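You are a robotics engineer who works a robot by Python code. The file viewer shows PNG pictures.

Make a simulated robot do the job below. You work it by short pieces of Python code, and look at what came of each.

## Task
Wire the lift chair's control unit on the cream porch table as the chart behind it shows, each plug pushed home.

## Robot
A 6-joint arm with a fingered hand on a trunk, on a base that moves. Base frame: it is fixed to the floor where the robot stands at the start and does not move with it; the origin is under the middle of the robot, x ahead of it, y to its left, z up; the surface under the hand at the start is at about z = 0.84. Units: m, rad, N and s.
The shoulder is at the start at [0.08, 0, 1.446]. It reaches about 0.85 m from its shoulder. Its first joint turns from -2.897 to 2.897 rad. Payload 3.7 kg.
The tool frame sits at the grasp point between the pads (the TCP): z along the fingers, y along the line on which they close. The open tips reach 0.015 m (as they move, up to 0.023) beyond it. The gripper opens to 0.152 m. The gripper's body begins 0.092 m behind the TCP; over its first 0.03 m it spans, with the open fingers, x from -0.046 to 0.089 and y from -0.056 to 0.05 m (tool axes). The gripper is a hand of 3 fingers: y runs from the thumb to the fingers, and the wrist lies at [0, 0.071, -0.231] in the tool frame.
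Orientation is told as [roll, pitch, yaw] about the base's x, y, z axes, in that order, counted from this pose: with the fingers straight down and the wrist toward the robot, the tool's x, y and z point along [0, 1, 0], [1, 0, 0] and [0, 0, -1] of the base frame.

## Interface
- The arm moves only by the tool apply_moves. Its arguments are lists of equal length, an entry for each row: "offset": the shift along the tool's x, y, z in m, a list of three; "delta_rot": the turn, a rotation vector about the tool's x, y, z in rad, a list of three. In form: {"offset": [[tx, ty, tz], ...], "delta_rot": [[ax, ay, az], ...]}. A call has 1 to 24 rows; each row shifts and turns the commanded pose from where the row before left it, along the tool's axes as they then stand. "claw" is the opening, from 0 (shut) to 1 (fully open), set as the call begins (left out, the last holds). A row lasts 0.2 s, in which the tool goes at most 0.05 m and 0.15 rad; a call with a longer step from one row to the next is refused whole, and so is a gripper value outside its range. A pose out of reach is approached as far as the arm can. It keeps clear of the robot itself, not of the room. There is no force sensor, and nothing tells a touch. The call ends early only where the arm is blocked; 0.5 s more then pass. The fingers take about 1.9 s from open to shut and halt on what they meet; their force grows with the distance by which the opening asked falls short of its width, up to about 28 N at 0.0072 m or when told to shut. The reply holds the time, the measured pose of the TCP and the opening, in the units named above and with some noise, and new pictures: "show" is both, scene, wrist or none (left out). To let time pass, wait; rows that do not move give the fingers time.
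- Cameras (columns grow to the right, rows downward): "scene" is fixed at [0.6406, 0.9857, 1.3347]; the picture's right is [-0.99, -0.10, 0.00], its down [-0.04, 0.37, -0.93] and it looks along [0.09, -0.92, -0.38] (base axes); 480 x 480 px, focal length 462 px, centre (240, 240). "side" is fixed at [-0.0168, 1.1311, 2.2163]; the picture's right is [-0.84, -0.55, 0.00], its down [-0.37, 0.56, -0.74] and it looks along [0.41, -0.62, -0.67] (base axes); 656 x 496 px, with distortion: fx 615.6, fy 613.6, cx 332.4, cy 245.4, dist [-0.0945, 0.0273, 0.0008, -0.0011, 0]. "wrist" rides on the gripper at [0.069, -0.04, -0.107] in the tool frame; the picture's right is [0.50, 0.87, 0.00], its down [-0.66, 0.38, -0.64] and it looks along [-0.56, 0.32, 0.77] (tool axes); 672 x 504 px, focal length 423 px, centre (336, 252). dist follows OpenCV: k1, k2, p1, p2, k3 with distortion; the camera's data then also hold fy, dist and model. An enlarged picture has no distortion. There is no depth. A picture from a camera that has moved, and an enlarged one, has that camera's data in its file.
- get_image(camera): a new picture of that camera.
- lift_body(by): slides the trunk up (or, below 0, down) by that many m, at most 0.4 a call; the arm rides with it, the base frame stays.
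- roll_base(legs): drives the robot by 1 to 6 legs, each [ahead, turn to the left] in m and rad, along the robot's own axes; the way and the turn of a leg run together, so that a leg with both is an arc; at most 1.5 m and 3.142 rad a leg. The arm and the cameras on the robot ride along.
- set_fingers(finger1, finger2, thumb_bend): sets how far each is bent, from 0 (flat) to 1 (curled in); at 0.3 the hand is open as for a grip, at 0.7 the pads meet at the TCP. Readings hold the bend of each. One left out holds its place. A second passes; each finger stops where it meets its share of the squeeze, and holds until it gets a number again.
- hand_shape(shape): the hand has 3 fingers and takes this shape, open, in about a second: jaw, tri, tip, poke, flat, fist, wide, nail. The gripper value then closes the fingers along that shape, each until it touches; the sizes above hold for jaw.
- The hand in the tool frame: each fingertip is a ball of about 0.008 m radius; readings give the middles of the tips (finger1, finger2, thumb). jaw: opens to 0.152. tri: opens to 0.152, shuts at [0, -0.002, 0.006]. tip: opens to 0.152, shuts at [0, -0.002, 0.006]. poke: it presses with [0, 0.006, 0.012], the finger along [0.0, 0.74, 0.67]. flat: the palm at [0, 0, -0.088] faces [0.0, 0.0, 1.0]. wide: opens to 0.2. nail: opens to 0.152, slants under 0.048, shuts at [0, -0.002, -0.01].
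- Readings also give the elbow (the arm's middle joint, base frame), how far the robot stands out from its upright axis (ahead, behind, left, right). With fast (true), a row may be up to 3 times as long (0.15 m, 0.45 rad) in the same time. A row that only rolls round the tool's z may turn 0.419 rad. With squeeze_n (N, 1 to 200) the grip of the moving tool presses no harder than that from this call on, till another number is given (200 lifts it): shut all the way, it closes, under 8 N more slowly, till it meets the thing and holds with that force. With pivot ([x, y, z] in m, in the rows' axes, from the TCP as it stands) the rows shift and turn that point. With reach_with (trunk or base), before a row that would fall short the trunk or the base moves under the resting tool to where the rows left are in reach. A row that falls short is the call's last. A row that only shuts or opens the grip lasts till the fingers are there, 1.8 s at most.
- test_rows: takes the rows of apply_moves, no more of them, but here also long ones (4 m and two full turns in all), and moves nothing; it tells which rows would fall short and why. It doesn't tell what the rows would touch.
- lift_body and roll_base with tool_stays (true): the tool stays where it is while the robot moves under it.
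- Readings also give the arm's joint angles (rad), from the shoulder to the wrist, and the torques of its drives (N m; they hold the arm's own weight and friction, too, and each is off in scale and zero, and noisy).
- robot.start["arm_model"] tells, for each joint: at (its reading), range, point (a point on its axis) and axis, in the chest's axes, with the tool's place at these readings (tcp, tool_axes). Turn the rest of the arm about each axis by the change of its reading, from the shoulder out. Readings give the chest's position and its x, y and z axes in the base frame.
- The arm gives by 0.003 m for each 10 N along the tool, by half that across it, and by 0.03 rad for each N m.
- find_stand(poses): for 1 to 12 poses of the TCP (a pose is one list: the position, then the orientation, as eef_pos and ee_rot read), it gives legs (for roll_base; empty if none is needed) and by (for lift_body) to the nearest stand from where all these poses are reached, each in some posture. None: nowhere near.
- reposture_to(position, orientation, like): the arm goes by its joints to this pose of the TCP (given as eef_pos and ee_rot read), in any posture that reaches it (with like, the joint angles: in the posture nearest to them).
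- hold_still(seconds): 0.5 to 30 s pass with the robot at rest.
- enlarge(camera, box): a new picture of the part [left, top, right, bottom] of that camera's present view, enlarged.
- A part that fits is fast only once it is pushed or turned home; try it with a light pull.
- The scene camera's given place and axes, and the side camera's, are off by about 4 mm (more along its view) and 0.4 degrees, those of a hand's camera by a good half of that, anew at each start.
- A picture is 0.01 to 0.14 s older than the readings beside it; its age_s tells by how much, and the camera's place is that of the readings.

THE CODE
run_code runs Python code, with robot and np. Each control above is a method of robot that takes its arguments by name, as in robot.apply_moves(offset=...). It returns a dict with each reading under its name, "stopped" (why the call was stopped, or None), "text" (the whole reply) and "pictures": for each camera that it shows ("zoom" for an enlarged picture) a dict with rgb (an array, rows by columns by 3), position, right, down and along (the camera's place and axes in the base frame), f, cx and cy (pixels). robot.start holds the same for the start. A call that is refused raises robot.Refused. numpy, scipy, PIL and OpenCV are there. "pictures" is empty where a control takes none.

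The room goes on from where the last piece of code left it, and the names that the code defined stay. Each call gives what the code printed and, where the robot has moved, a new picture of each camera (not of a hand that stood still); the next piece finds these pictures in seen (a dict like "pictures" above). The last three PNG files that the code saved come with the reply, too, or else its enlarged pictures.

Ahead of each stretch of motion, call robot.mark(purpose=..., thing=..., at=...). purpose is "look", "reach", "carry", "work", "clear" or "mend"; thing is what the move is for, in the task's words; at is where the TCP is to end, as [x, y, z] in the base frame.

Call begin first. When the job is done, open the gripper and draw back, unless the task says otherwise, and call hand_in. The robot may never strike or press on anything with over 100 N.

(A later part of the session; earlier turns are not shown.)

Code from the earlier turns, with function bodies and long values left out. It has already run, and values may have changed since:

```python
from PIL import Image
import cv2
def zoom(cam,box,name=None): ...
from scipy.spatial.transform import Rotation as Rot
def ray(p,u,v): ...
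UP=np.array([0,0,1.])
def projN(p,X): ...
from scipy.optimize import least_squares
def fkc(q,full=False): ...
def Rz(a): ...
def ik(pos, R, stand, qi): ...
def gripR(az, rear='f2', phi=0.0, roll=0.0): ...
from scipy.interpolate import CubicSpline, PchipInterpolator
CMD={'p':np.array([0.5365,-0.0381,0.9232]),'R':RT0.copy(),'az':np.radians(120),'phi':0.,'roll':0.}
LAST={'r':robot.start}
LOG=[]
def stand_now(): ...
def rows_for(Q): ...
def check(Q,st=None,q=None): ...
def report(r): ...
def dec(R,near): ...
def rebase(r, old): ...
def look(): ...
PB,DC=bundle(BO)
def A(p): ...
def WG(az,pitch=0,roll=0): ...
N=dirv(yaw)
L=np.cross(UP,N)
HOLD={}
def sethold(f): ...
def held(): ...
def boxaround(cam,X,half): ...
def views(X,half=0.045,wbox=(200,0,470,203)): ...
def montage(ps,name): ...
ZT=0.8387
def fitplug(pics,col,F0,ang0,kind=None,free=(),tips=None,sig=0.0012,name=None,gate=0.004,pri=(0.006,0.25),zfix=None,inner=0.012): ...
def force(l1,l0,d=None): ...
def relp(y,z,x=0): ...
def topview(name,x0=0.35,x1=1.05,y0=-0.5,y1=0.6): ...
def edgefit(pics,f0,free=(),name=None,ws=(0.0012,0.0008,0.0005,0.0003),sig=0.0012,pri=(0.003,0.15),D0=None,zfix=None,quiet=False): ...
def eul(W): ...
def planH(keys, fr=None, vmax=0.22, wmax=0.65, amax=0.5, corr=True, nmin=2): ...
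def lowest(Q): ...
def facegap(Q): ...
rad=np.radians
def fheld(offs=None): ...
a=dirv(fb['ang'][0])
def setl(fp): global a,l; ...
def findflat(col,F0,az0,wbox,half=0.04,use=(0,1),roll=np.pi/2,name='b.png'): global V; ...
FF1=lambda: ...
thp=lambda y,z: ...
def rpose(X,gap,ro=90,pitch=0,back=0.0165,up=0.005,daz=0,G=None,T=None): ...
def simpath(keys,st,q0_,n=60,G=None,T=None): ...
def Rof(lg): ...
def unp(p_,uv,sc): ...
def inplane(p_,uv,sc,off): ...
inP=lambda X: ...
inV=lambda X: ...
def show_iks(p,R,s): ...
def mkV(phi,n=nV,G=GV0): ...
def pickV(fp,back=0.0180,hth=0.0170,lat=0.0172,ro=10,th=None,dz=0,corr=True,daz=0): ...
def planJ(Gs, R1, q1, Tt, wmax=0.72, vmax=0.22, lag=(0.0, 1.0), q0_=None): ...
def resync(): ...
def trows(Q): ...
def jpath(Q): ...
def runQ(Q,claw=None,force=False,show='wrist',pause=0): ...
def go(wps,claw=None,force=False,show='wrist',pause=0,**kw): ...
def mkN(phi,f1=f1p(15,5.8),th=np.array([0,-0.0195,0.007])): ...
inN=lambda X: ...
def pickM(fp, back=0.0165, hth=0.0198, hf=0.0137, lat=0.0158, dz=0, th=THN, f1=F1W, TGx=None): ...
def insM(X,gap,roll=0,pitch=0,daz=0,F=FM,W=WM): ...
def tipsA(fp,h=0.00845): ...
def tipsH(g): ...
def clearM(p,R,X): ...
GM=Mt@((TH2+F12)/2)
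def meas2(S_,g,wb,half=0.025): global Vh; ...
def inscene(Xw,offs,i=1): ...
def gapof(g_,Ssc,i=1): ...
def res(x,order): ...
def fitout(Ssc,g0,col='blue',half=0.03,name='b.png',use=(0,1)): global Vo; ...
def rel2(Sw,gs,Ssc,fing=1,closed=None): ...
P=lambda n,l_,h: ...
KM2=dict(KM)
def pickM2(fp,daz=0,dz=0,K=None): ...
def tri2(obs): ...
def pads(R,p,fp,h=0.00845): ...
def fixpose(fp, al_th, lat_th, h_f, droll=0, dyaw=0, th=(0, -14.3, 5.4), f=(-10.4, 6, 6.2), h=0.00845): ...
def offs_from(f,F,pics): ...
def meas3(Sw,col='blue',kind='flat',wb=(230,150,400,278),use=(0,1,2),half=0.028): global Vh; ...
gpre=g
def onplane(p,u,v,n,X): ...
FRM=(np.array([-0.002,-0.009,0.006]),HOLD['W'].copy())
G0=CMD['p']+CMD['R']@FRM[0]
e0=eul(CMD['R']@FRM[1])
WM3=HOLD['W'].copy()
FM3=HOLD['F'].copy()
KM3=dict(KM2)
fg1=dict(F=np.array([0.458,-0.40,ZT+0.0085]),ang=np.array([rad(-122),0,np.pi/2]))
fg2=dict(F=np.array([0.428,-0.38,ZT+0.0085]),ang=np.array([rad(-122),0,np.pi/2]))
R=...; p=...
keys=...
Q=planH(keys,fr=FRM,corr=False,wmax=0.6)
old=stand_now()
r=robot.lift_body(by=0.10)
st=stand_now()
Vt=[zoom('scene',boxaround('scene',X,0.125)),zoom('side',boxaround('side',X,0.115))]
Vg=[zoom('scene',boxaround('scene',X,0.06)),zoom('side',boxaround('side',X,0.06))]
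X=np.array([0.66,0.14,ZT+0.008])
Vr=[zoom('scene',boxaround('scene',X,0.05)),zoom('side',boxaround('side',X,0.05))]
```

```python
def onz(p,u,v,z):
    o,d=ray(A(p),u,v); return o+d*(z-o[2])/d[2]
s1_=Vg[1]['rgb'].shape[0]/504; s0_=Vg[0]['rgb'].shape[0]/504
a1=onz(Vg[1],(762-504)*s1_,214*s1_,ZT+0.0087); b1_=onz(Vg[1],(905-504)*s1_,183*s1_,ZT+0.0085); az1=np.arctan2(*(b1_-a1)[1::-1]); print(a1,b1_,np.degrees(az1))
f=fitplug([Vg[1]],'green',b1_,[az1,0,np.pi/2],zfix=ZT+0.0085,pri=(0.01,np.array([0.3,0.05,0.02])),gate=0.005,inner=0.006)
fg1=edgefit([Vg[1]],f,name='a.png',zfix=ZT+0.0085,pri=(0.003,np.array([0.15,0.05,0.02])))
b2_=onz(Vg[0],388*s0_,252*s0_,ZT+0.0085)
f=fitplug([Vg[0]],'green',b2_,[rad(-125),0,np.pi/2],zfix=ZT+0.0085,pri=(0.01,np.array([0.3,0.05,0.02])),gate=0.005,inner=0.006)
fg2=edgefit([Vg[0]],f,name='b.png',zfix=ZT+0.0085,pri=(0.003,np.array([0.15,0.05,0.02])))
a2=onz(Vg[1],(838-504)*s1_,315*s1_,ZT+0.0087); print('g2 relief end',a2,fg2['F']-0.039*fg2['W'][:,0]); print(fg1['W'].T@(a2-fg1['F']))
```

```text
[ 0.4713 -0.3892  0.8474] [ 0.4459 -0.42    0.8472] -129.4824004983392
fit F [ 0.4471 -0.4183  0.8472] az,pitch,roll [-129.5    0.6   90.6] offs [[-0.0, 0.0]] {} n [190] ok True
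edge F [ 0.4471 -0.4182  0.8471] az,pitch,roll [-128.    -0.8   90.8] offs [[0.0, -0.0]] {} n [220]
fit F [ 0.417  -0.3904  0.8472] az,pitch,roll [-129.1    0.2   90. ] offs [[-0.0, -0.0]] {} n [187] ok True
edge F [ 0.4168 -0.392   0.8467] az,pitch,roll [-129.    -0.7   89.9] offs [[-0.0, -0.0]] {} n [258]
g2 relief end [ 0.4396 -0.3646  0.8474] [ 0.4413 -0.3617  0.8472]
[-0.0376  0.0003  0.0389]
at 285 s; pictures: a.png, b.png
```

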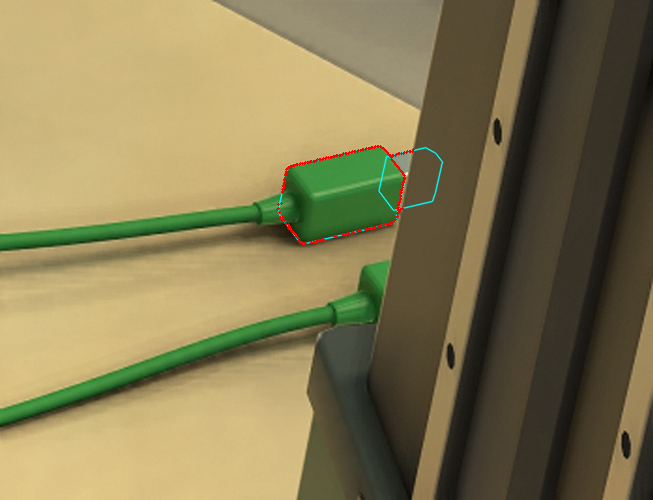

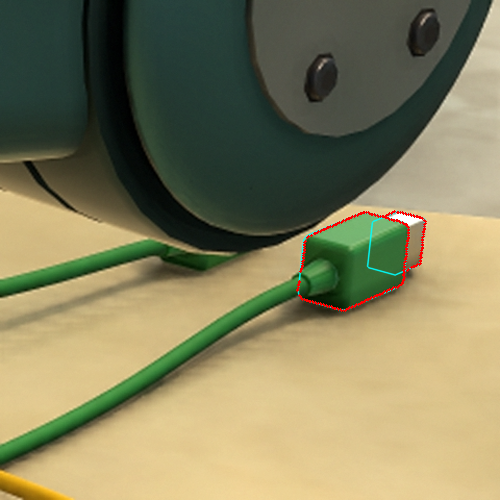

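```python
def runQ(Q,claw=None,force=False,show='wrist',pause=0,fast=False):
    c=check(Q)
    if c['err']>0.002 and not force: raise RuntimeError(str(c))
    if pause: Q=np.vstack([np.tile(np.r_[CMD['p'],CMD['az'],CMD['phi'],CMD['roll']],(pause,1)),Q])
    for Qi in np.array_split(Q,int(np.ceil(len(Q)/24))):
        off,rot=rows_for(Qi); a_=dict(offset=off,delta_rot=rot,show=show)
        if fast: a_['fast']=True
        if claw is not None: a_['claw']=claw; claw=None
        r=robot.apply_moves(**a_); k=Qi[-1]; CMD.update(p=k[:3].copy(),az=k[3],phi=k[4],roll=k[5],R=gripR(k[3],'f2',k[4],k[5]))
        if r['stopped'] or 'out of reach' in r['text']:
            report(r); look(); resync(); raise RuntimeError('SHORT '+r['text'])
    report(r); return r
def steps(Q):
    off,rot=rows_for(Q); return round(np.linalg.norm(off,axis=1).max(),4),round(np.linalg.norm(rot,axis=1).max(),3)
def summary(Q):
    print(len(Q),check(Q),'max step',steps(Q)); print('low',(lowest(Q)*1000).round(0)); print('face',(facegap(Q)*1000).round(0)); J=jpath(Q); print('j2 min',J[:,1].min().round(2),'j6 min',J[:,4].min().round(2)); print(trows(Q)['text'][:40])
fg1['ang'][0]=rad(-128.5)
KM3.update(hth=0.0150,hf=0.0145)
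p0,R0=pickM2(fg1,-3,K=KM3); p1=p0+0.033*UP; R1=R0
q1,e=ik(p1,R1,st,np.array([1.66,0.23,0,1.4,-1.19,-1.76,-0.95])); print(e,q1)
Gs=[(0.45,np.array([0.80,-0.10,1.0])),(0.8,np.array([0.56,-0.37,0.95])),(1,p1+R1@GM)]
Q=planJ(Gs,R1,q1,GM,wmax=0.75,vmax=0.27); summary(Q); print(jpath(Q)[::3].round(2))
```

```text
4.772053959402971e-07 [ 1.7023  0.3367  0.      1.2316 -1.1923 -1.8385 -0.8904]
22 {'n': 22, 'margin': 0.0, 'err': 0.0473, 'jump': 0.2, 'q': array([ 1.7 ,  0.34,  1.23, -1.19, -1.84, -0.89])} max step (np.float64(0.0525), np.float64(0.146))
low [175. 176. 176. 176. 176. 175. 174. 173. 172. 170. 168. 166. 163. 161.
 157. 153. 147. 139. 125. 105.  89.  84.]
face [ 94.  91.  88.  87.  87.  88.  91.  91.  91.  90.  89.  92. 103. 119.
 138. 160. 184. 210. 230. 248. 260. 264.]
j2 min 0.14 j6 min -2.01
would fall short: row 4, 5, 6, 7, 8, 9, 
[[-0.11  0.53  1.61 -0.47 -1.86 -0.47]
 [ 0.04  0.36  1.9  -0.6  -2.01 -0.59]
 [ 0.27  0.22  2.1  -0.75 -2.01 -0.76]
 [ 0.59  0.16  2.13 -0.87 -2.01 -0.93]
 [ 0.94  0.15  2.05 -0.96 -2.01 -1.05]
 [ 1.3   0.14  1.95 -1.01 -1.89 -1.16]
 [ 1.59  0.22  1.64 -1.14 -1.82 -1.09]
 [ 1.7   0.34  1.23 -1.19 -1.84 -0.89]]
at 285 s; pictures: scene, wrist, side
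```

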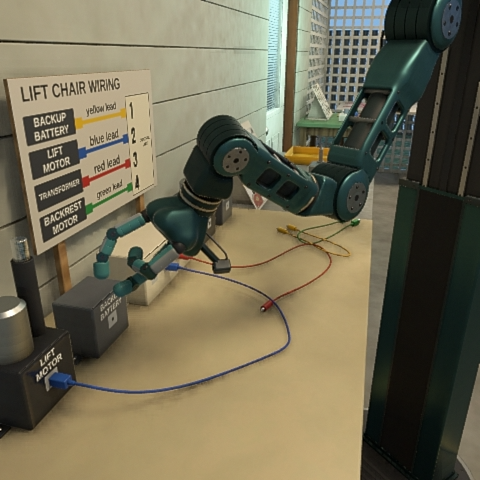

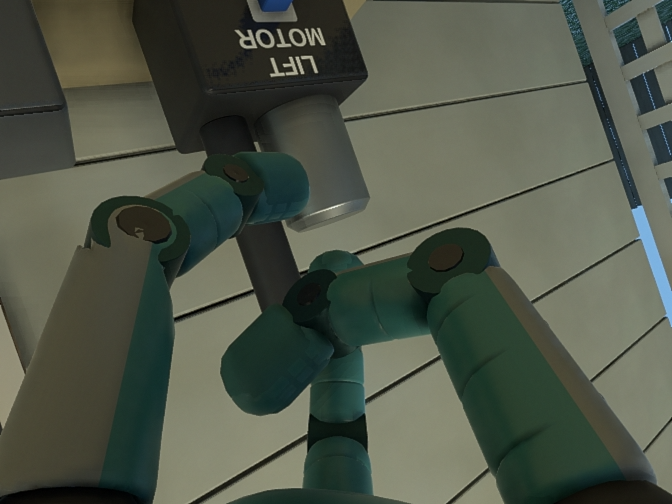

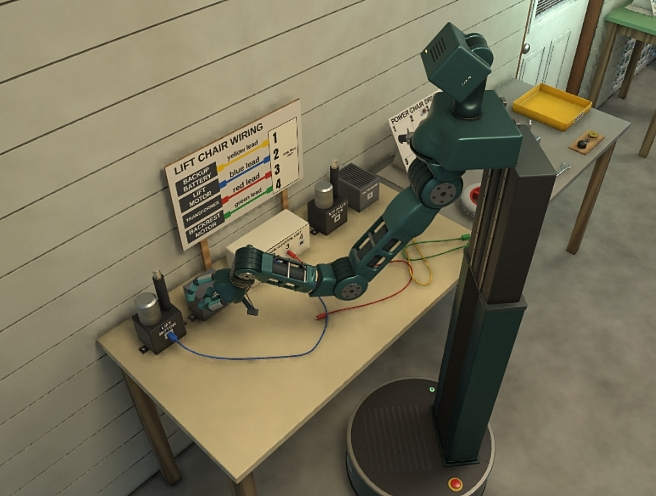

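```python
def planQ(keys,vmax=0.25,wmax=0.72,ta=0.5,nmax=None):
    # keys: [(u, joint angles)] ; smooth path in joint space from the commanded pose
    st=stand_now(); qa,_=ik(CMD['p'],CMD['R'],st,np.array(LAST['r']['joint angles']))
    f=PchipInterpolator([0]+[k[0] for k in keys],np.array([qa]+[k[1] for k in keys]),axis=0); Rb=Rz(st[2]); ob=np.array([st[0],st[1],st[3]])
    def fk_(x):
        p,R=fkc(f(x)); return ob+Rb@p,Rb@R
    u=np.linspace(0,1,300); PR=[fk_(x) for x in u]; P_=np.array([x[0] for x in PR]); R_=Rot.from_matrix([x[1] for x in PR])
    tt=np.r_[0,np.cumsum(np.maximum(np.linalg.norm(np.diff(P_,axis=0),axis=1)/vmax,(R_[1:]*R_[:-1].inv()).magnitude()/wmax)+1e-9)]
    T0=tt[-1]; ta=min(ta,T0); T=T0+ta; n=int(np.ceil(T/0.2)); n=min(n,nmax or n); t=np.linspace(0,T,2001); v=np.minimum(1,np.minimum(t,T-t)/ta); c=np.r_[0,np.cumsum((v[1:]+v[:-1])/2)]; c*=T0/c[-1]
    Q=[]; az=CMD['az']
    for x in np.interp(np.interp(np.arange(1,n+1)/n*T,t,c),tt,u):
        p,R=fk_(x); e=dec(R,az); az=e[0]; Q.append(np.r_[p,e])
    return np.array(Q)
q2,e=ik(p1+np.array([0.03,0.015,0.05]),Rz(0.1)@R1,st,q1); print(q2)
Q=planQ([(0.38,np.array([0.55,-0.02,0,1.95,-0.75,-1.65,-0.7])),(0.87,q2),(1,q1)],nmax=24,vmax=0.24); summary(Q); print(Q[::2,:3].round(3))
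print(trows(Q)['text'])
```

```text
[ 1.6189  0.2853  0.      1.4998 -1.2549 -1.8969 -1.1095]
24 {'n': 24, 'margin': 0.116, 'err': 0.0, 'jump': 0.15, 'q': array([ 1.7 ,  0.34,  1.23, -1.19, -1.84, -0.89])} max step (np.float64(0.0489), np.float64(0.147))
low [171. 159. 142. 126. 112. 101.  92.  86.  83.  84.  88.  93.  98. 103.
 109. 115. 121. 127. 132. 137. 138. 121.  94.  84.]
face [ 92.  84.  74.  68.  65.  65.  67.  72.  78.  83.  87.  89.  91.  96.
 104. 116. 132. 152. 176. 201. 228. 253. 262. 264.]
j2 min -0.02 j6 min -1.89
every row is in reach
fingertips at the 
[[ 0.87   0.414  1.03 ]
 [ 0.88   0.345  1.   ]
 [ 0.878  0.253  0.967]
 [ 0.865  0.159  0.943]
 [ 0.845  0.064  0.928]
 [ 0.826 -0.031  0.928]
 [ 0.797 -0.125  0.931]
 [ 0.749 -0.209  0.934]
 [ 0.683 -0.281  0.938]
 [ 0.603 -0.336  0.943]
 [ 0.513 -0.373  0.941]
 [ 0.463 -0.392  0.895]]
every row is in reach
fingertips at the last pose, as now bent (base frame): [[0.469, -0.387, 0.93], [0.467, -0.417, 0.88], [0.438, -0.395, 0.88]]
at 285 s; pictures: scene, wrist, side
```

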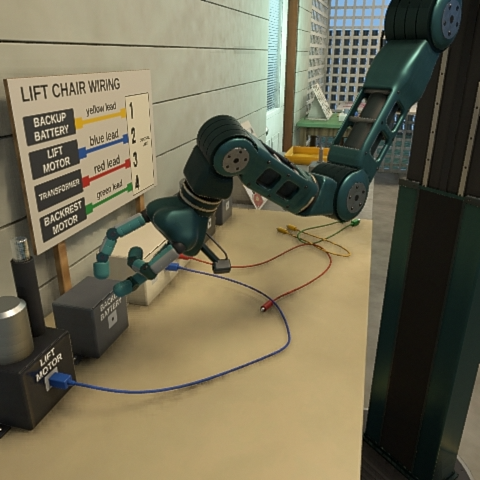

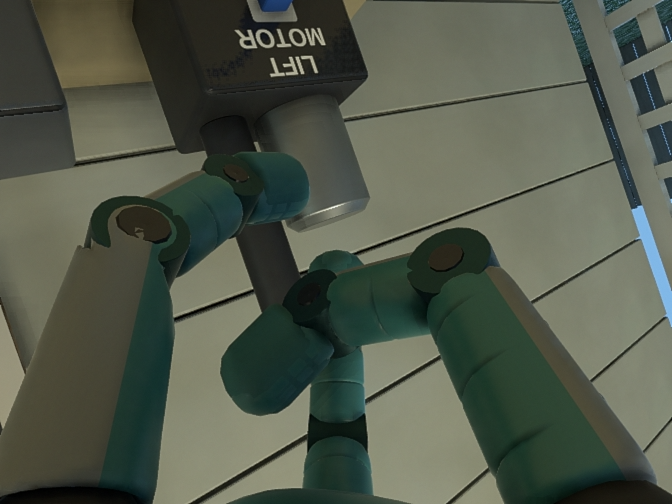

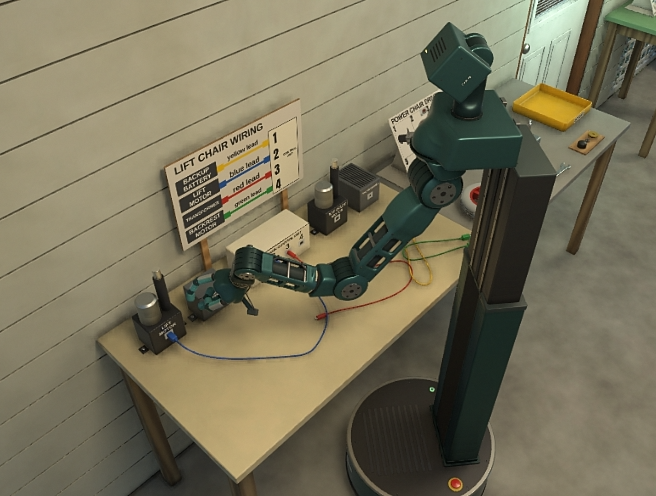

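```python
Q=planQ([(0.38,np.array([0.55,-0.04,0,2.15,-0.78,-1.86,-0.75])),(0.87,q2),(1,q1)],nmax=24,vmax=0.24); summary(Q); print(Q[::2,:3].round(3))
print([round(((PB['s2']-k[:3])@N)*1000) for k in Q])
assert Q[2:18,2].min()>0.945 and min((PB['s2']-k[:3])@N for k in Q)>0.05 and 'every row' in trows(Q)['text']
robot.mark(purpose='reach',thing='green lead plug for socket 4',at=p0.round(4).tolist())
r=runQ(Q,claw=0.095,fast=steps(Q)[0]>0.0495 or steps(Q)[1]>0.149)
r=robot.set_fingers(finger1=1.0,finger2=0.585); report(r); look()
```

```text
24 {'n': 24, 'margin': 0.111, 'err': 0.0, 'jump': 0.16, 'q': array([ 1.7 ,  0.34,  1.23, -1.19, -1.84, -0.89])} max step (np.float64(0.0476), np.float64(0.14))
low [173. 165. 154. 144. 136. 129. 125. 122. 122. 123. 126. 130. 133. 136.
 139. 141. 143. 145. 146. 145. 140. 119.  93.  84.]
face [ 93.  87.  81.  78.  78.  81.  87.  95. 104. 114. 119. 118. 118. 120.
 126. 135. 147. 164. 184. 207. 231. 253. 262. 264.]
j2 min -0.04 j6 min -1.9
every row is in reach
fingertips at the 
[[ 0.87   0.414  1.032]
 [ 0.873  0.344  1.011]
 [ 0.866  0.251  0.99 ]
 [ 0.848  0.159  0.976]
 [ 0.821  0.068  0.968]
 [ 0.796 -0.024  0.967]
 [ 0.769 -0.115  0.968]
 [ 0.726 -0.2    0.966]
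 [ 0.667 -0.275  0.963]
 [ 0.593 -0.334  0.958]
 [ 0.508 -0.374  0.944]
 [ 0.463 -0.392  0.895]]
[87, 80, 71, 65, 62, 62, 65, 69, 75, 80, 84, 88, 95, 107, 122, 143, 168, 197, 230, 267, 307, 339, 348, 350]
t 290.6 stop None eef [ 0.4584 -0.3955  0.8792] cam-cmd [-2.5  0.5 -6. ] mm rot [0.52 0.41 0.17] deg eef-cmd [-2.2 -2.  -6.3]
  bend [0.66, 0.66, 0.66] tips [[0.0129, 0.0085, 0.0055], [-0.0129, 0.0079, 0.0058], [0.0001, -0.0158, 0.0057]] q [1.712, 0.332, 0.0, 1.222, -1.194, -1.824, -0.89] tau [-0.69, 10.92, 1.23, 4.19, -0.95, -0.24, 0.18]
t 291.9 stop None eef [ 0.4585 -0.3955  0.8792] eef-cmd [-2.1 -2.  -6.3]
  bend [0.91, 0.58, 0.66] tips [[-0.0189, -0.0111, -0.0281], [-0.0267, 0.0152, 0.0058], [0.0001, -0.0146, 0.0064]] q [1.712, 0.332, 0.0, 1.222, -1.194, -1.824, -0.89] tau [-0.47, 9.88, 0.96, 4.62, -0.99, -0.11, 0.27]
cam-cmd [-2.4  0.4 -6.1] rot [0.54 0.4  0.17]
at 292 s; pictures: scene, wrist, side
```

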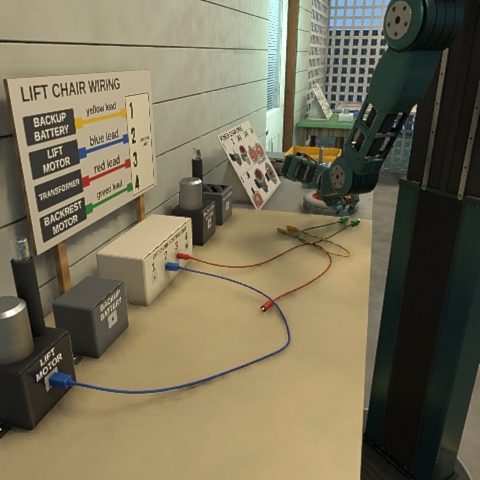

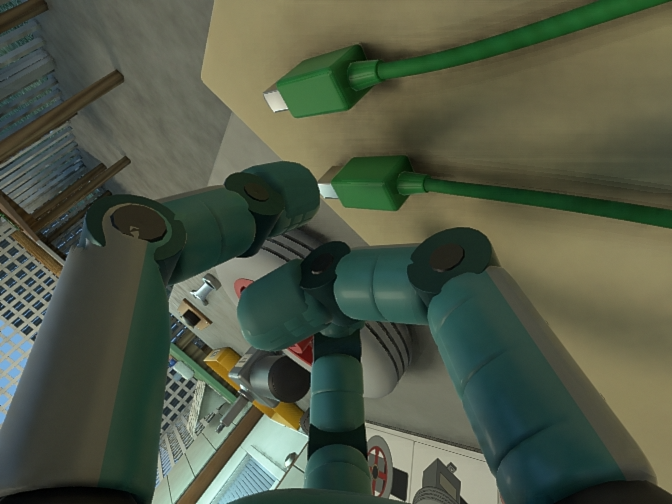

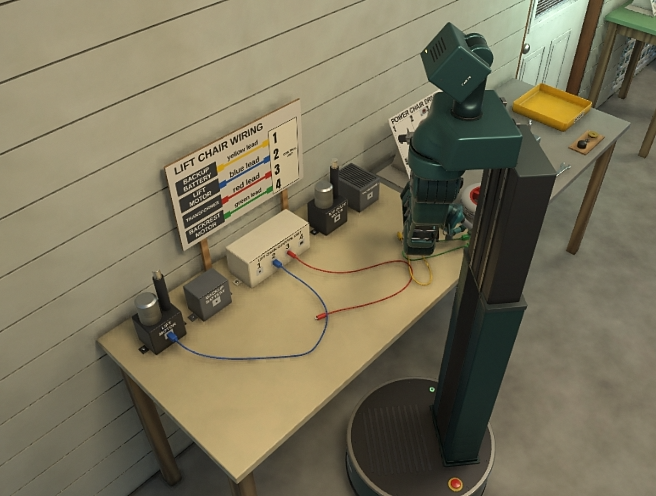

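```python
CMD['p']=CMD['p']+np.array([-0.0015,-0.0005,-0.0045])
fp=findflat('green',fg1['F'],fg1['ang'][0],(290,120,470,255),use=(0,1),name='a.png')
tipsA(fp); setl(fp); pads(LAST['R'],LAST['p'],fp)
fg2=findflat('green',fg2['F'],fg2['ang'][0],(240,10,420,145),use=(0,1),name='b.png'); print((fp['W'].T@(fg2['F']-fp['F'])*1000).round(1))
```

```text
fit F [ 0.4484 -0.4176  0.8473] az,pitch,roll [-129.     0.4   90. ] offs [[0.0, -0.0], [-0.2, -0.9]] {} n [130, 133] ok True
edge F [ 0.4484 -0.4173  0.8477] az,pitch,roll [-128.4   -0.4   90.1] offs [[0.0, -0.0], [-0.3, -1.0]] {} n [283, 261]
f2 along -10.1 left 20.0 height by plug 43.2 by table 43.7
th along -15.0 left -19.7 height by plug 40.7 by table 41.2
th now -15.7 -19.4 41.4
th shut -12.9 -22.7 41.5
f2 r30 -10.3 19.4 42.6
f2 r22 -13.2 12.2 40.6
f2 r12 -16.8 3.2 38.2
fit F [ 0.4167 -0.3933  0.8473] az,pitch,roll [-128.7    0.3   89.9] offs [[0.0, -0.0], [-0.0, -1.1]] {} n [142, 133] ok True
edge F [ 0.4166 -0.3935  0.8474] az,pitch,roll [-128.3   -0.6   90.1] offs [[0.0, -0.0], [-0.1, -1.1]] {} n [264, 258]
[ 1.  -0.3 39.7]
at 292 s; pictures: a.png, b.png
```

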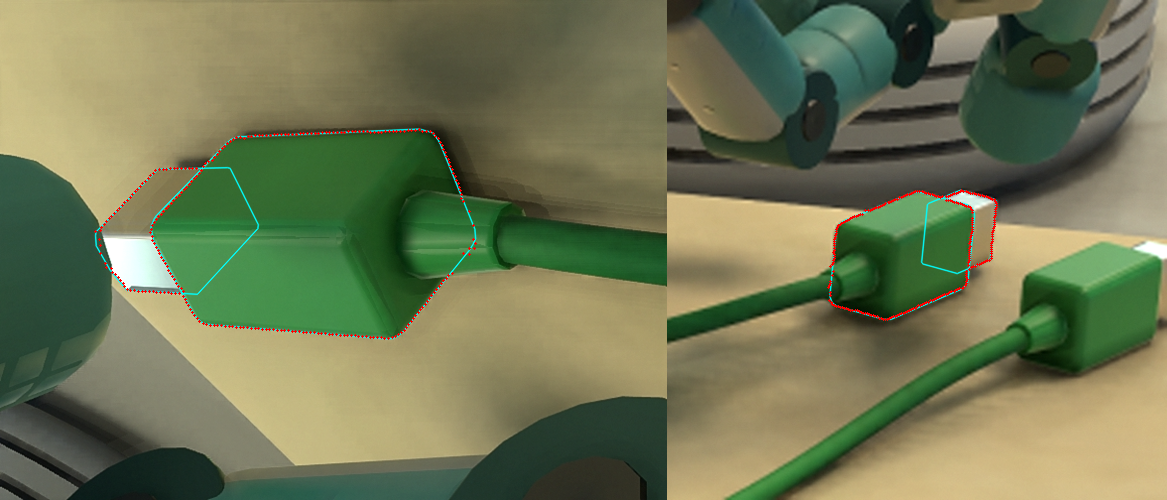

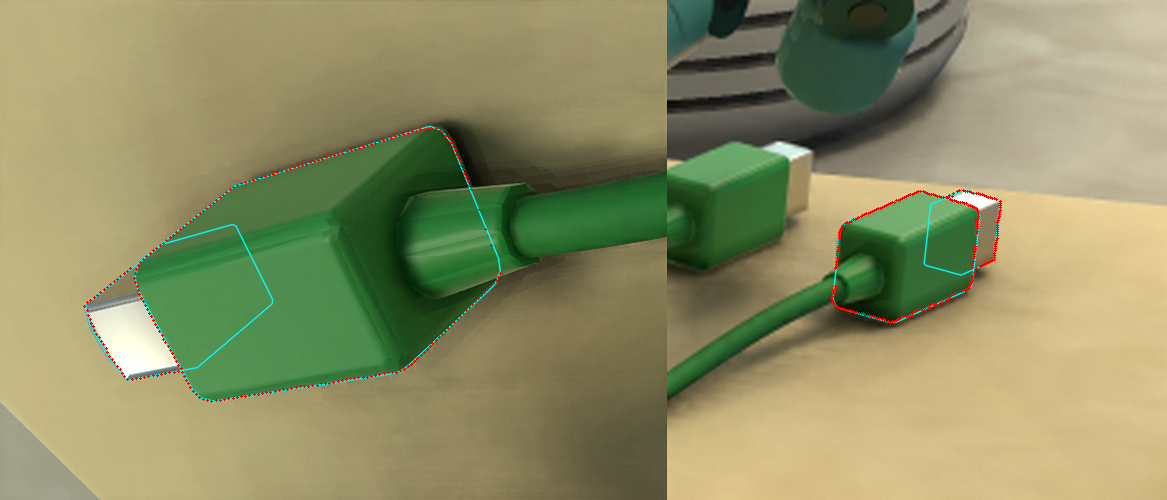

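```python
TH0=(0,-16,5.8)
p,R,wp=fixpose(fp,-20,-17.5,12.7,droll=-1.0,dyaw=0,th=TH0); pads(R,p,fp)
mid=(wp[0]+0.012*UP,)+wp[1:]
r=go([mid,wp],vmax=0.06)
fp2=findflat('green',fp['F'],fp['ang'][0],(270,150,450,290),use=(0,1))
pads(LAST['R'],LAST['p'],fp2); tipsA(fp2)
```

```text
th now -21.0 -16.1 16.3
th shut -18.2 -19.5 16.5
f2 r30 -15.5 22.7 16.8
f2 r22 -18.5 15.4 14.9
f2 r12 -22.0 6.4 12.7
t 292.9 stop None eef [ 0.4636 -0.3908  0.8556] cam-cmd [ 0.5  0.4 -0.1] mm rot [0.27 0.18 0.19] deg eef-cmd [-1.3  1.1 -0. ]
  bend [1.0, 0.58, 0.68] tips [[-0.0197, -0.0111, -0.0469], [-0.0267, 0.0152, 0.0058], [0.0004, -0.0164, 0.0062]] q [1.693, 0.361, 0.0, 1.073, -1.171, -1.803, -0.778] tau [-0.39, 10.46, 1.22, 4.73, -0.96, -0.15, 0.13]
fit F [ 0.4497 -0.4224  0.8474] az,pitch,roll [-128.     0.    90.1] offs [[0.0, -0.0], [-1.8, -2.6]] {} n [162, 170] ok True
edge F [ 0.4496 -0.4204  0.8489] az,pitch,roll [-128.4   -0.    90. ] offs [[0.0, -0.0], [-1.7, -3.1]] {} n [187, 169]
th now -23.1 -17.6 16.5
th shut -20.3 -21.0 16.7
f2 r30 -17.7 21.2 17.3
f2 r22 -20.6 14.0 15.4
f2 r12 -24.2 5.0 13.1
f2 along -17.5 left 21.8 height by plug 17.8 by table 19.5
th along -22.0 left -19.6 height by plug 16.5 by table 18.2
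at 293 s; pictures: scene, wrist, side, b.png
```

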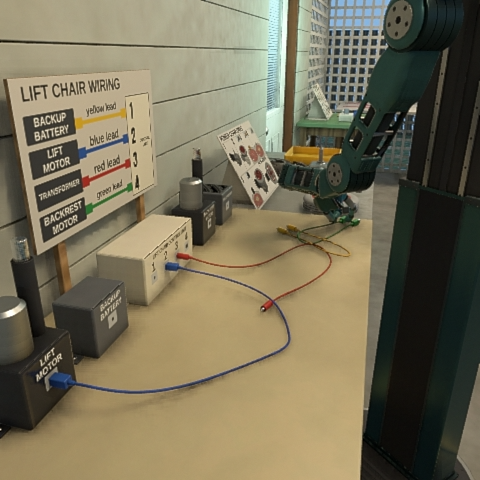

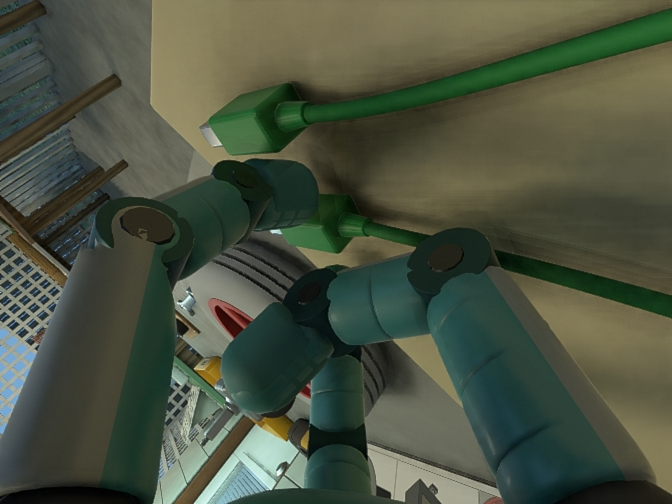

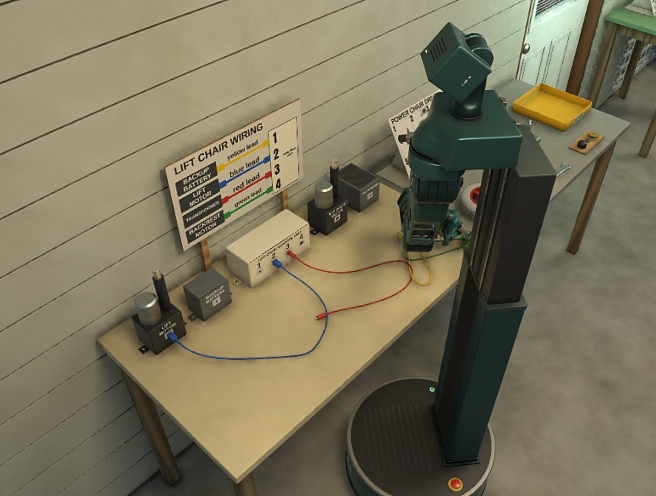

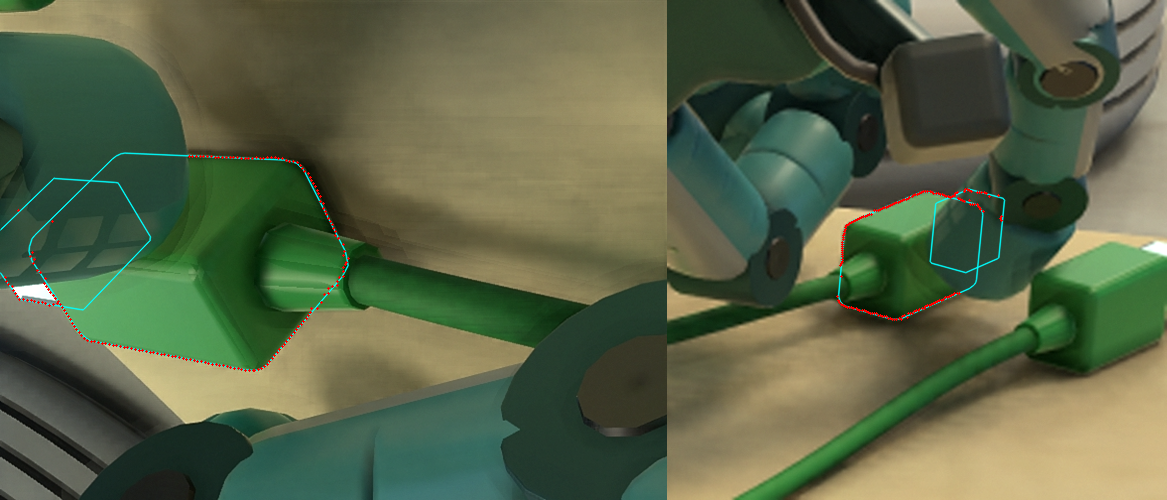

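```python
r=go([relp(0.3,-1.8,2.2)],vmax=0.03); pads(LAST['R'],LAST['p'],fp)
r=robot.set_fingers(finger2=0.72); report(r); look(); force(LOG[-1],LOG[-2])
V=views(fp['F']-0.012*a,half=0.04,wbox=(260,150,440,290))
Fg=LAST['p']+LAST['R']@FM3; Wg=LAST['R']@WM3; print(Fg,np.degrees(eul(Wg)))
f=fitplug(V[:2],'green',Fg,eul(Wg),pri=(0.006,np.array([0.2,0.15,0.2])),gate=0.005,inner=0.006)
g=edgefit(V[:2],f,name='b.png'); tipsH(g)
```

```text
t 293.6 stop None eef [ 0.4625 -0.3948  0.8525] cam-cmd [ 0.4 -0.1 -1.8] mm rot [0.31 0.08 0.17] deg eef-cmd [-1.2 -1.  -1.3]
  bend [1.0, 0.58, 0.35] tips [[-0.0197, -0.0111, -0.0469], [-0.0267, 0.0152, 0.0058], [0.0004, -0.0164, 0.0062]] q [1.7, 0.368, 0.0, 1.056, -1.169, -1.791, -0.773] tau [-0.2, 10.63, 1.26, 4.55, -0.98, -0.09, 0.21]
th now -18.7 -14.2 14.2
th shut -15.9 -17.6 14.4
f2 r30 -13.3 24.6 15.0
f2 r22 -16.2 17.4 13.1
f2 r12 -19.8 8.4 10.8
t 295.0 stop None eef [ 0.4628 -0.3947  0.8529] eef-cmd [-0.9 -0.9 -0.9]
  bend [1.0, 0.69, 0.35] tips [[-0.0197, -0.0111, -0.0469], [-0.0086, 0.0051, 0.0059], [0.0003, -0.0202, 0.0077]] q [1.698, 0.367, 0.0, 1.058, -1.171, -1.792, -0.773] tau [-0.25, 9.35, 1.32, 4.02, -0.81, -0.28, -0.01]
cam-cmd [ 0.7 -0.  -1.2] rot [0.25 0.09 0.18]
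dtau [-0.05 -1.28 -0.53  0.17 -0.19 -0.22] per N along n [-0.425  0.354  0.152  0.1    0.164  0.021] F(n,l,z) [-0.6  1.1 -0.9] n only -0.8
[ 0.4512 -0.4154  0.8469] [-113.5517   -0.8906   81.9251]
fit F [ 0.4536 -0.4138  0.8493] az,pitch,roll [-101.    -2.5   83.2] offs [[0.0, -0.0], [-1.2, -2.5]] {} n [133, 174] ok True
edge F [ 0.4528 -0.4165  0.8484] az,pitch,roll [-101.8   -1.1   85. ] offs [[0.0, -0.0], [-1.3, -1.8]] {} n [128, 123]
f2 [-14.2   2.6 -11.2] over table 11.5
th [-20.7   4.2  14.9] over table 15.6
at 295 s; pictures: scene, wrist, side, b.png
```

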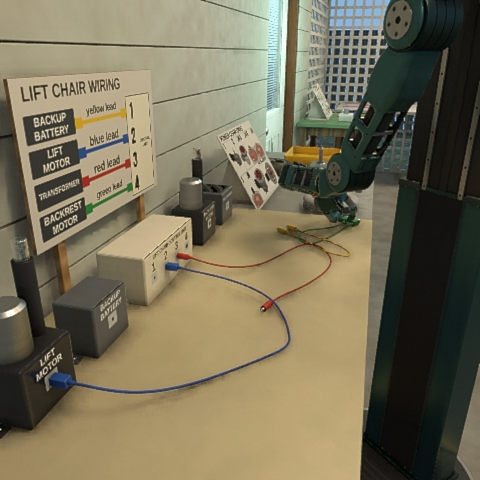

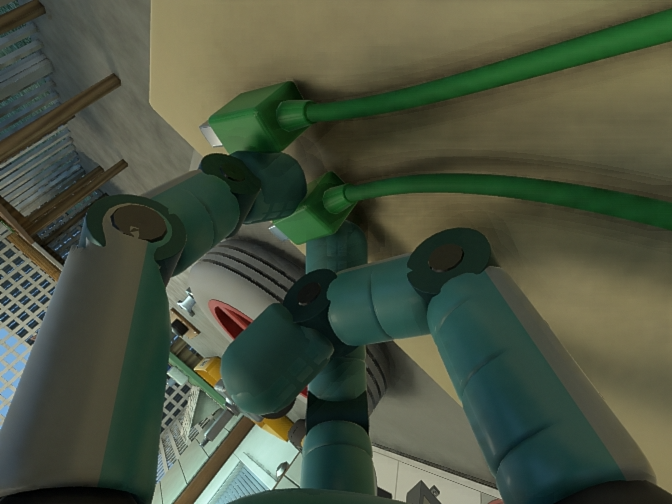

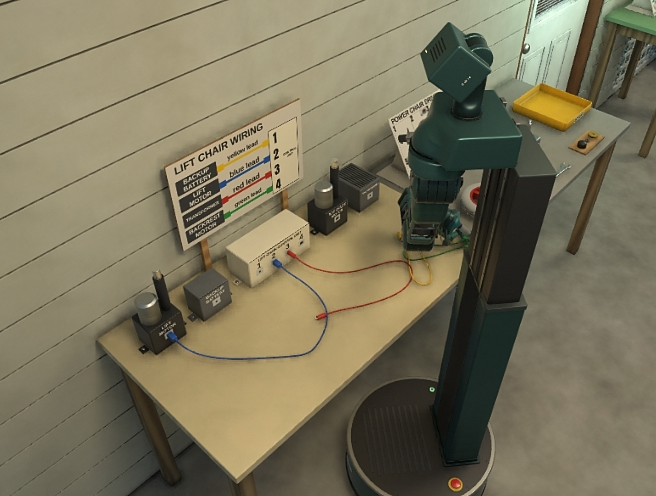

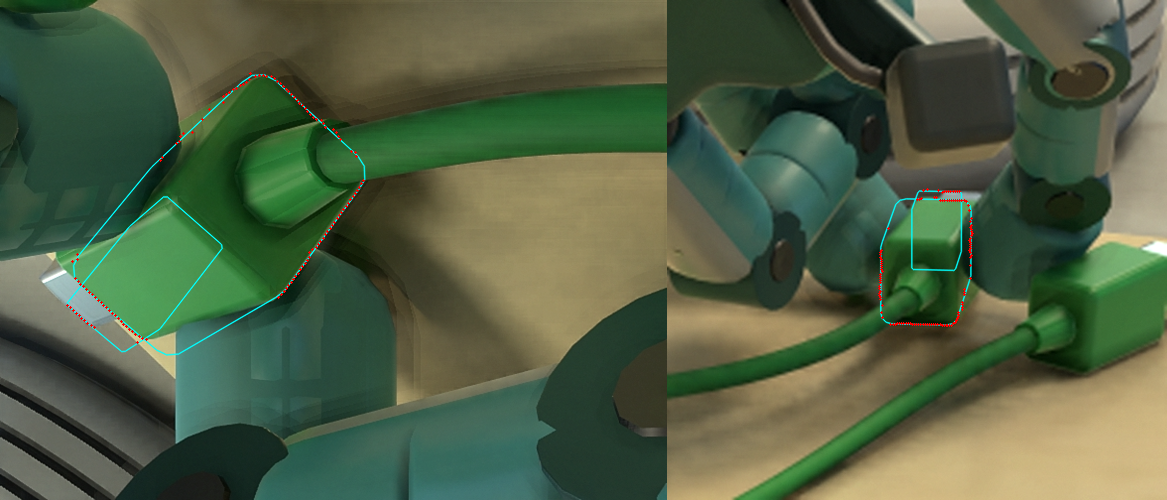

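```python
def cornerfit(p,pts,f0,pri=(0.003,0.2)):
    # pts: [(point in the plug's frame in mm, (u,v) in a 500 px high picture)]
    p=A(p); s=p['rgb'].shape[0]/500; X=np.array([x[0] for x in pts])/1000; U=np.array([x[1] for x in pts])*s; x0=np.r_[f0['F'],f0['ang']]
    res=lambda x: np.r_[((np.stack(projN(p,x[:3]+X@WG(*x[3:]).T),-1)-U)/4).ravel(),(x[:3]-x0[:3])/pri[0],(x[3:]-x0[3:])/pri[1]]
    x=least_squares(res,x0,x_scale=[.001]*3+[.05]*3).x; f=dict(f0); f.update(F=x[:3],ang=x[3:],W=WG(*x[3:])); print(x[:3],np.degrees(x[3:]).round(1),res(x)[:2*len(X)].round(1)); return f
pts=[((13,5.2,3.3),(44,281)),((13,5.2,-3.3),(90,325)),((-0.5,8,6.6),(58,256)),((-0.5,8,-6.6),(140,343)),((-27.5,8,6.6),(165,185)),((-27.5,8,-6.6),(280,292)),((-27.5,-8,6.6),(262,76)),((-27.5,-8,-6.6),(364,172))]
f=cornerfit(V[0],pts,g)
f['offs']=np.array([[0,0,0],[-0.0008,-0.0015,0]])
g=edgefit(V[:2],f,name='b.png',ws=(0.001,0.0005,0.0003),sig=0.002); tipsH(g)
```

```text
[ 0.4496 -0.4206  0.8465] [-107.4    0.9   85.7] [ 0.2  0.8 -0.5 -0.1 -1.3 -0.1  1.4 -0.1  0.7  1.  -1.7  0.3  1.1 -1.6
  0.  -0.1]
edge F [ 0.4506 -0.4164  0.8485] az,pitch,roll [-107.    -0.6   84.4] offs [[-0.0, -0.0], [-1.2, -1.7]] {} n [155, 150]
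f2 [-15.7   2.8 -11.9] over table 11.5
th [-19.8   4.2  14.6] over table 15.6
at 295 s; pictures: b.png
```

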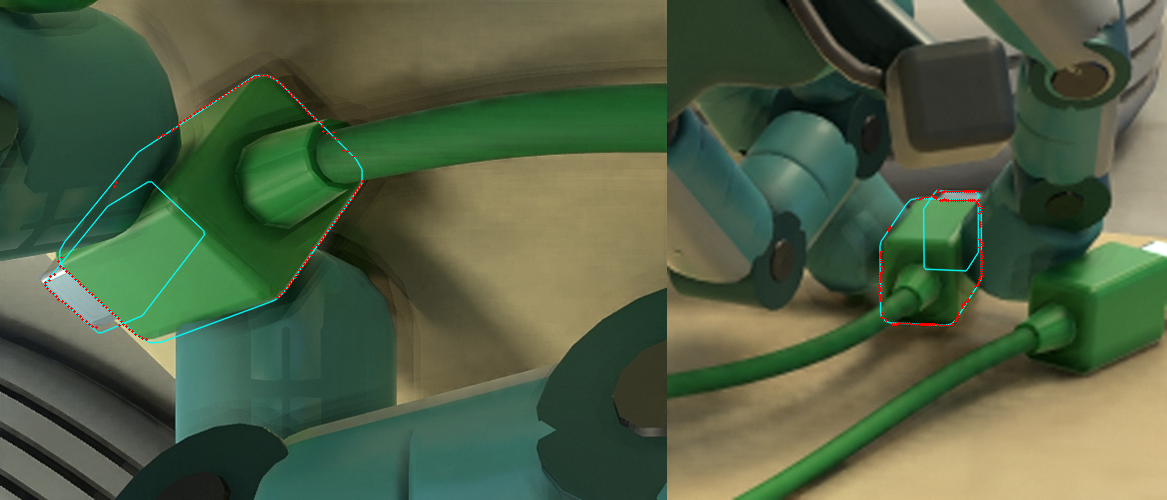

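```python
sethold(g); print(HOLD['F'],np.degrees(Rot.from_matrix(WM3.T@HOLD['W']).as_rotvec()))
Sw=PB['s4'].copy()
for ro,pi_ in ((177,-4),(177,-6),(177,-7)):
    p,R=insM(Sw,-0.005,roll=ro,pitch=pi_,F=HOLD['F'],W=HOLD['W']); print(ro,pi_,clearM(p,R,Sw),show_iks(p,R,st)[:1])
T0=g['tip'].copy(); an0=g['ang'].copy()
Xa=Sw-0.011*N+0.005*UP
keysA=[(T0+[0.01,0.005,0.04],an0[0]+rad(1),0,an0[2]+rad(2)),(np.array([0.62,-0.37,0.96]),rad(-75),rad(0),rad(105)),(np.array([0.76,-0.22,0.99]),rad(-45),rad(-2),rad(130))]
Q=planH(keysA,corr=False,wmax=0.6,vmax=0.2); summary(Q); print(jpath(Q)[::3].round(2))
```

```text
[-0.0171 -0.0067  0.0195] [2.4157 6.4361 1.0714]
177 -4 knuckle/palm 11.1 cam 16.3 wrist 134.5 hand-face 41.2 [([1.36, 0.19, 1.41, 0.58, -1.4, -1.64], 0.61)]
177 -6 knuckle/palm 13.5 cam 22.3 wrist 140.3 hand-face 42.1 [([1.35, 0.2, 1.42, 0.56, -1.43, -1.61], 0.57)]
177 -7 knuckle/palm 14.7 cam 25.4 wrist 143.1 hand-face 42.6 [([1.35, 0.2, 1.42, 0.55, -1.45, -1.59], 0.56)]
15 {'n': 15, 'margin': 0.139, 'err': 0.0, 'jump': 0.2, 'q': array([ 1.31,  0.07,  2.26, -0.41, -1.84, -1.38])} max step (np.float64(0.0357), np.float64(0.112))
low [ 62.  85. 109. 122. 131. 139. 145. 150. 154. 158. 160. 161. 161. 159.
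 159.]
face [259. 255. 243. 230. 218. 206. 194. 184. 175. 168. 161. 154. 146. 141.
 139.]
j2 min 0.07 j6 min -1.87
every row is in reach
fingertips at the 
[[ 1.69  0.37  1.09 -1.17 -1.81 -0.79]
 [ 1.58  0.23  1.6  -1.15 -1.86 -1.08]
 [ 1.47  0.16  1.88 -1.01 -1.79 -1.24]
 [ 1.41  0.11  2.09 -0.77 -1.77 -1.35]
 [ 1.34  0.07  2.24 -0.5  -1.83 -1.39]]
at 295 s; pictures: scene, wrist, side
```

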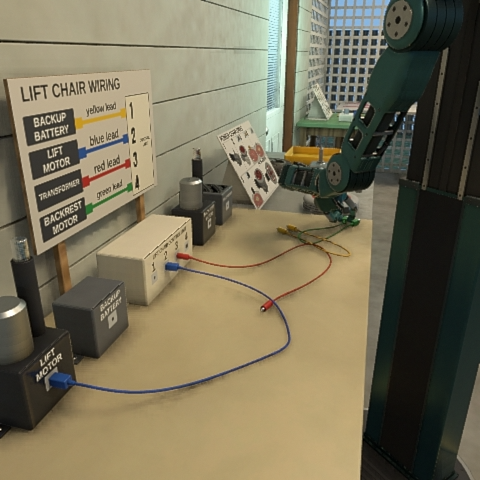

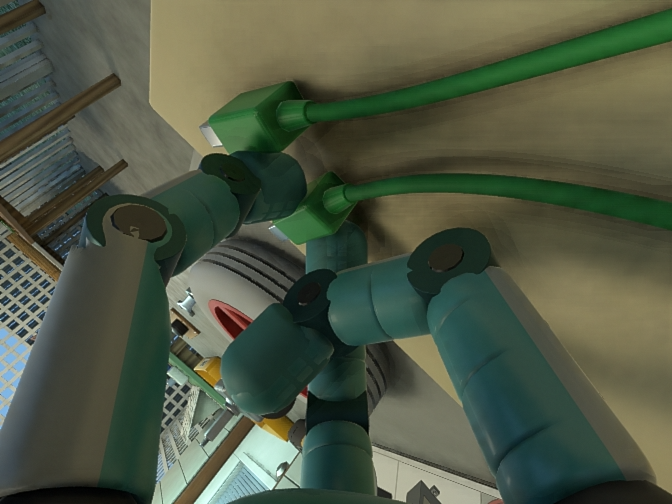

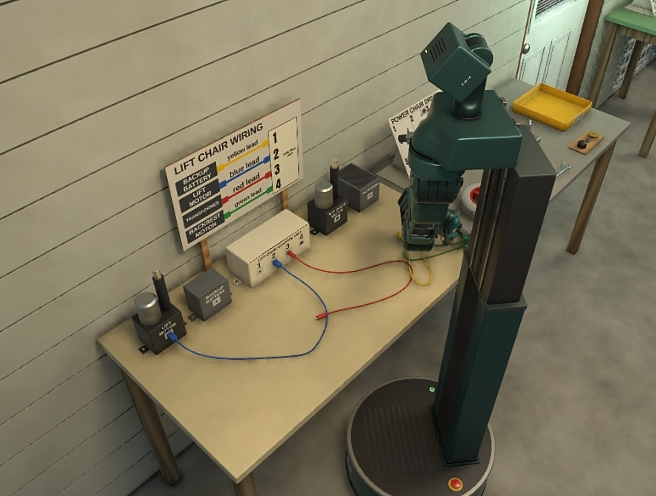

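```python
keysA=[(T0+[0.01,0.002,0.04],an0[0]+rad(1),0,an0[2]+rad(2)),(np.array([0.62,-0.41,0.965]),rad(-75),rad(0),rad(105)),(np.array([0.765,-0.25,0.995]),rad(-42),rad(-2),rad(133))]
Q=planH(keysA,corr=False,wmax=0.6,vmax=0.18); c=check(Q); print(c); assert c['margin']>0.08 and 'every row' in trows(Q)['text']
robot.mark(purpose='carry',thing='green lead plug to socket 4',at=insM(Sw,0.003,roll=177,pitch=-4,F=HOLD['F'],W=HOLD['W'])[0].round(4).tolist())
r=runQ(Q)
V=views(held()[0],half=0.04,wbox=(260,150,440,290))
g=edgefit(V[:1],fheld(),ws=(0.0012,0.0006,0.0003),sig=0.003,name='b.png'); tipsH(g)
X=np.array([0.6,-0.25,0.88]); montage([zoom('scene',boxaround('scene',X,0.22)),zoom('side',boxaround('side',X,0.2))],'a.png')
```

```text
{'n': 15, 'margin': 0.152, 'err': 0.0, 'jump': 0.18, 'q': array([ 1.45,  0.13,  2.19, -0.27, -1.8 , -1.48])}
t 298.5 stop None eef [ 0.7382 -0.2223  0.9999] cam-cmd [ 1.7  1.4 -4.2] mm rot [ 0.3   0.27 -0.05] deg eef-cmd [ 0.7  0.9 -3.9]
  bend [1.0, 0.7, 0.34] tips [[-0.0197, -0.0111, -0.0469], [-0.0086, 0.0051, 0.0059], [-0.0003, -0.0205, 0.0078]] q [1.445, 0.127, 0.0, 2.192, -0.267, -1.805, -1.473] tau [0.36, 7.84, 1.2, 4.55, -0.12, 0.47, 0.18]
edge F [ 0.7571 -0.2402  0.9907] az,pitch,roll [-44.1  -1.8 130.6] offs [[0.0, 0.0]] {} n [113]
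f2 [-16.1   3.9 -11.9] over table 163.2
th [-19.1   4.6  14.9] over table 146.4
at 299 s; pictures: scene, wrist, side, b.png, a.png
```

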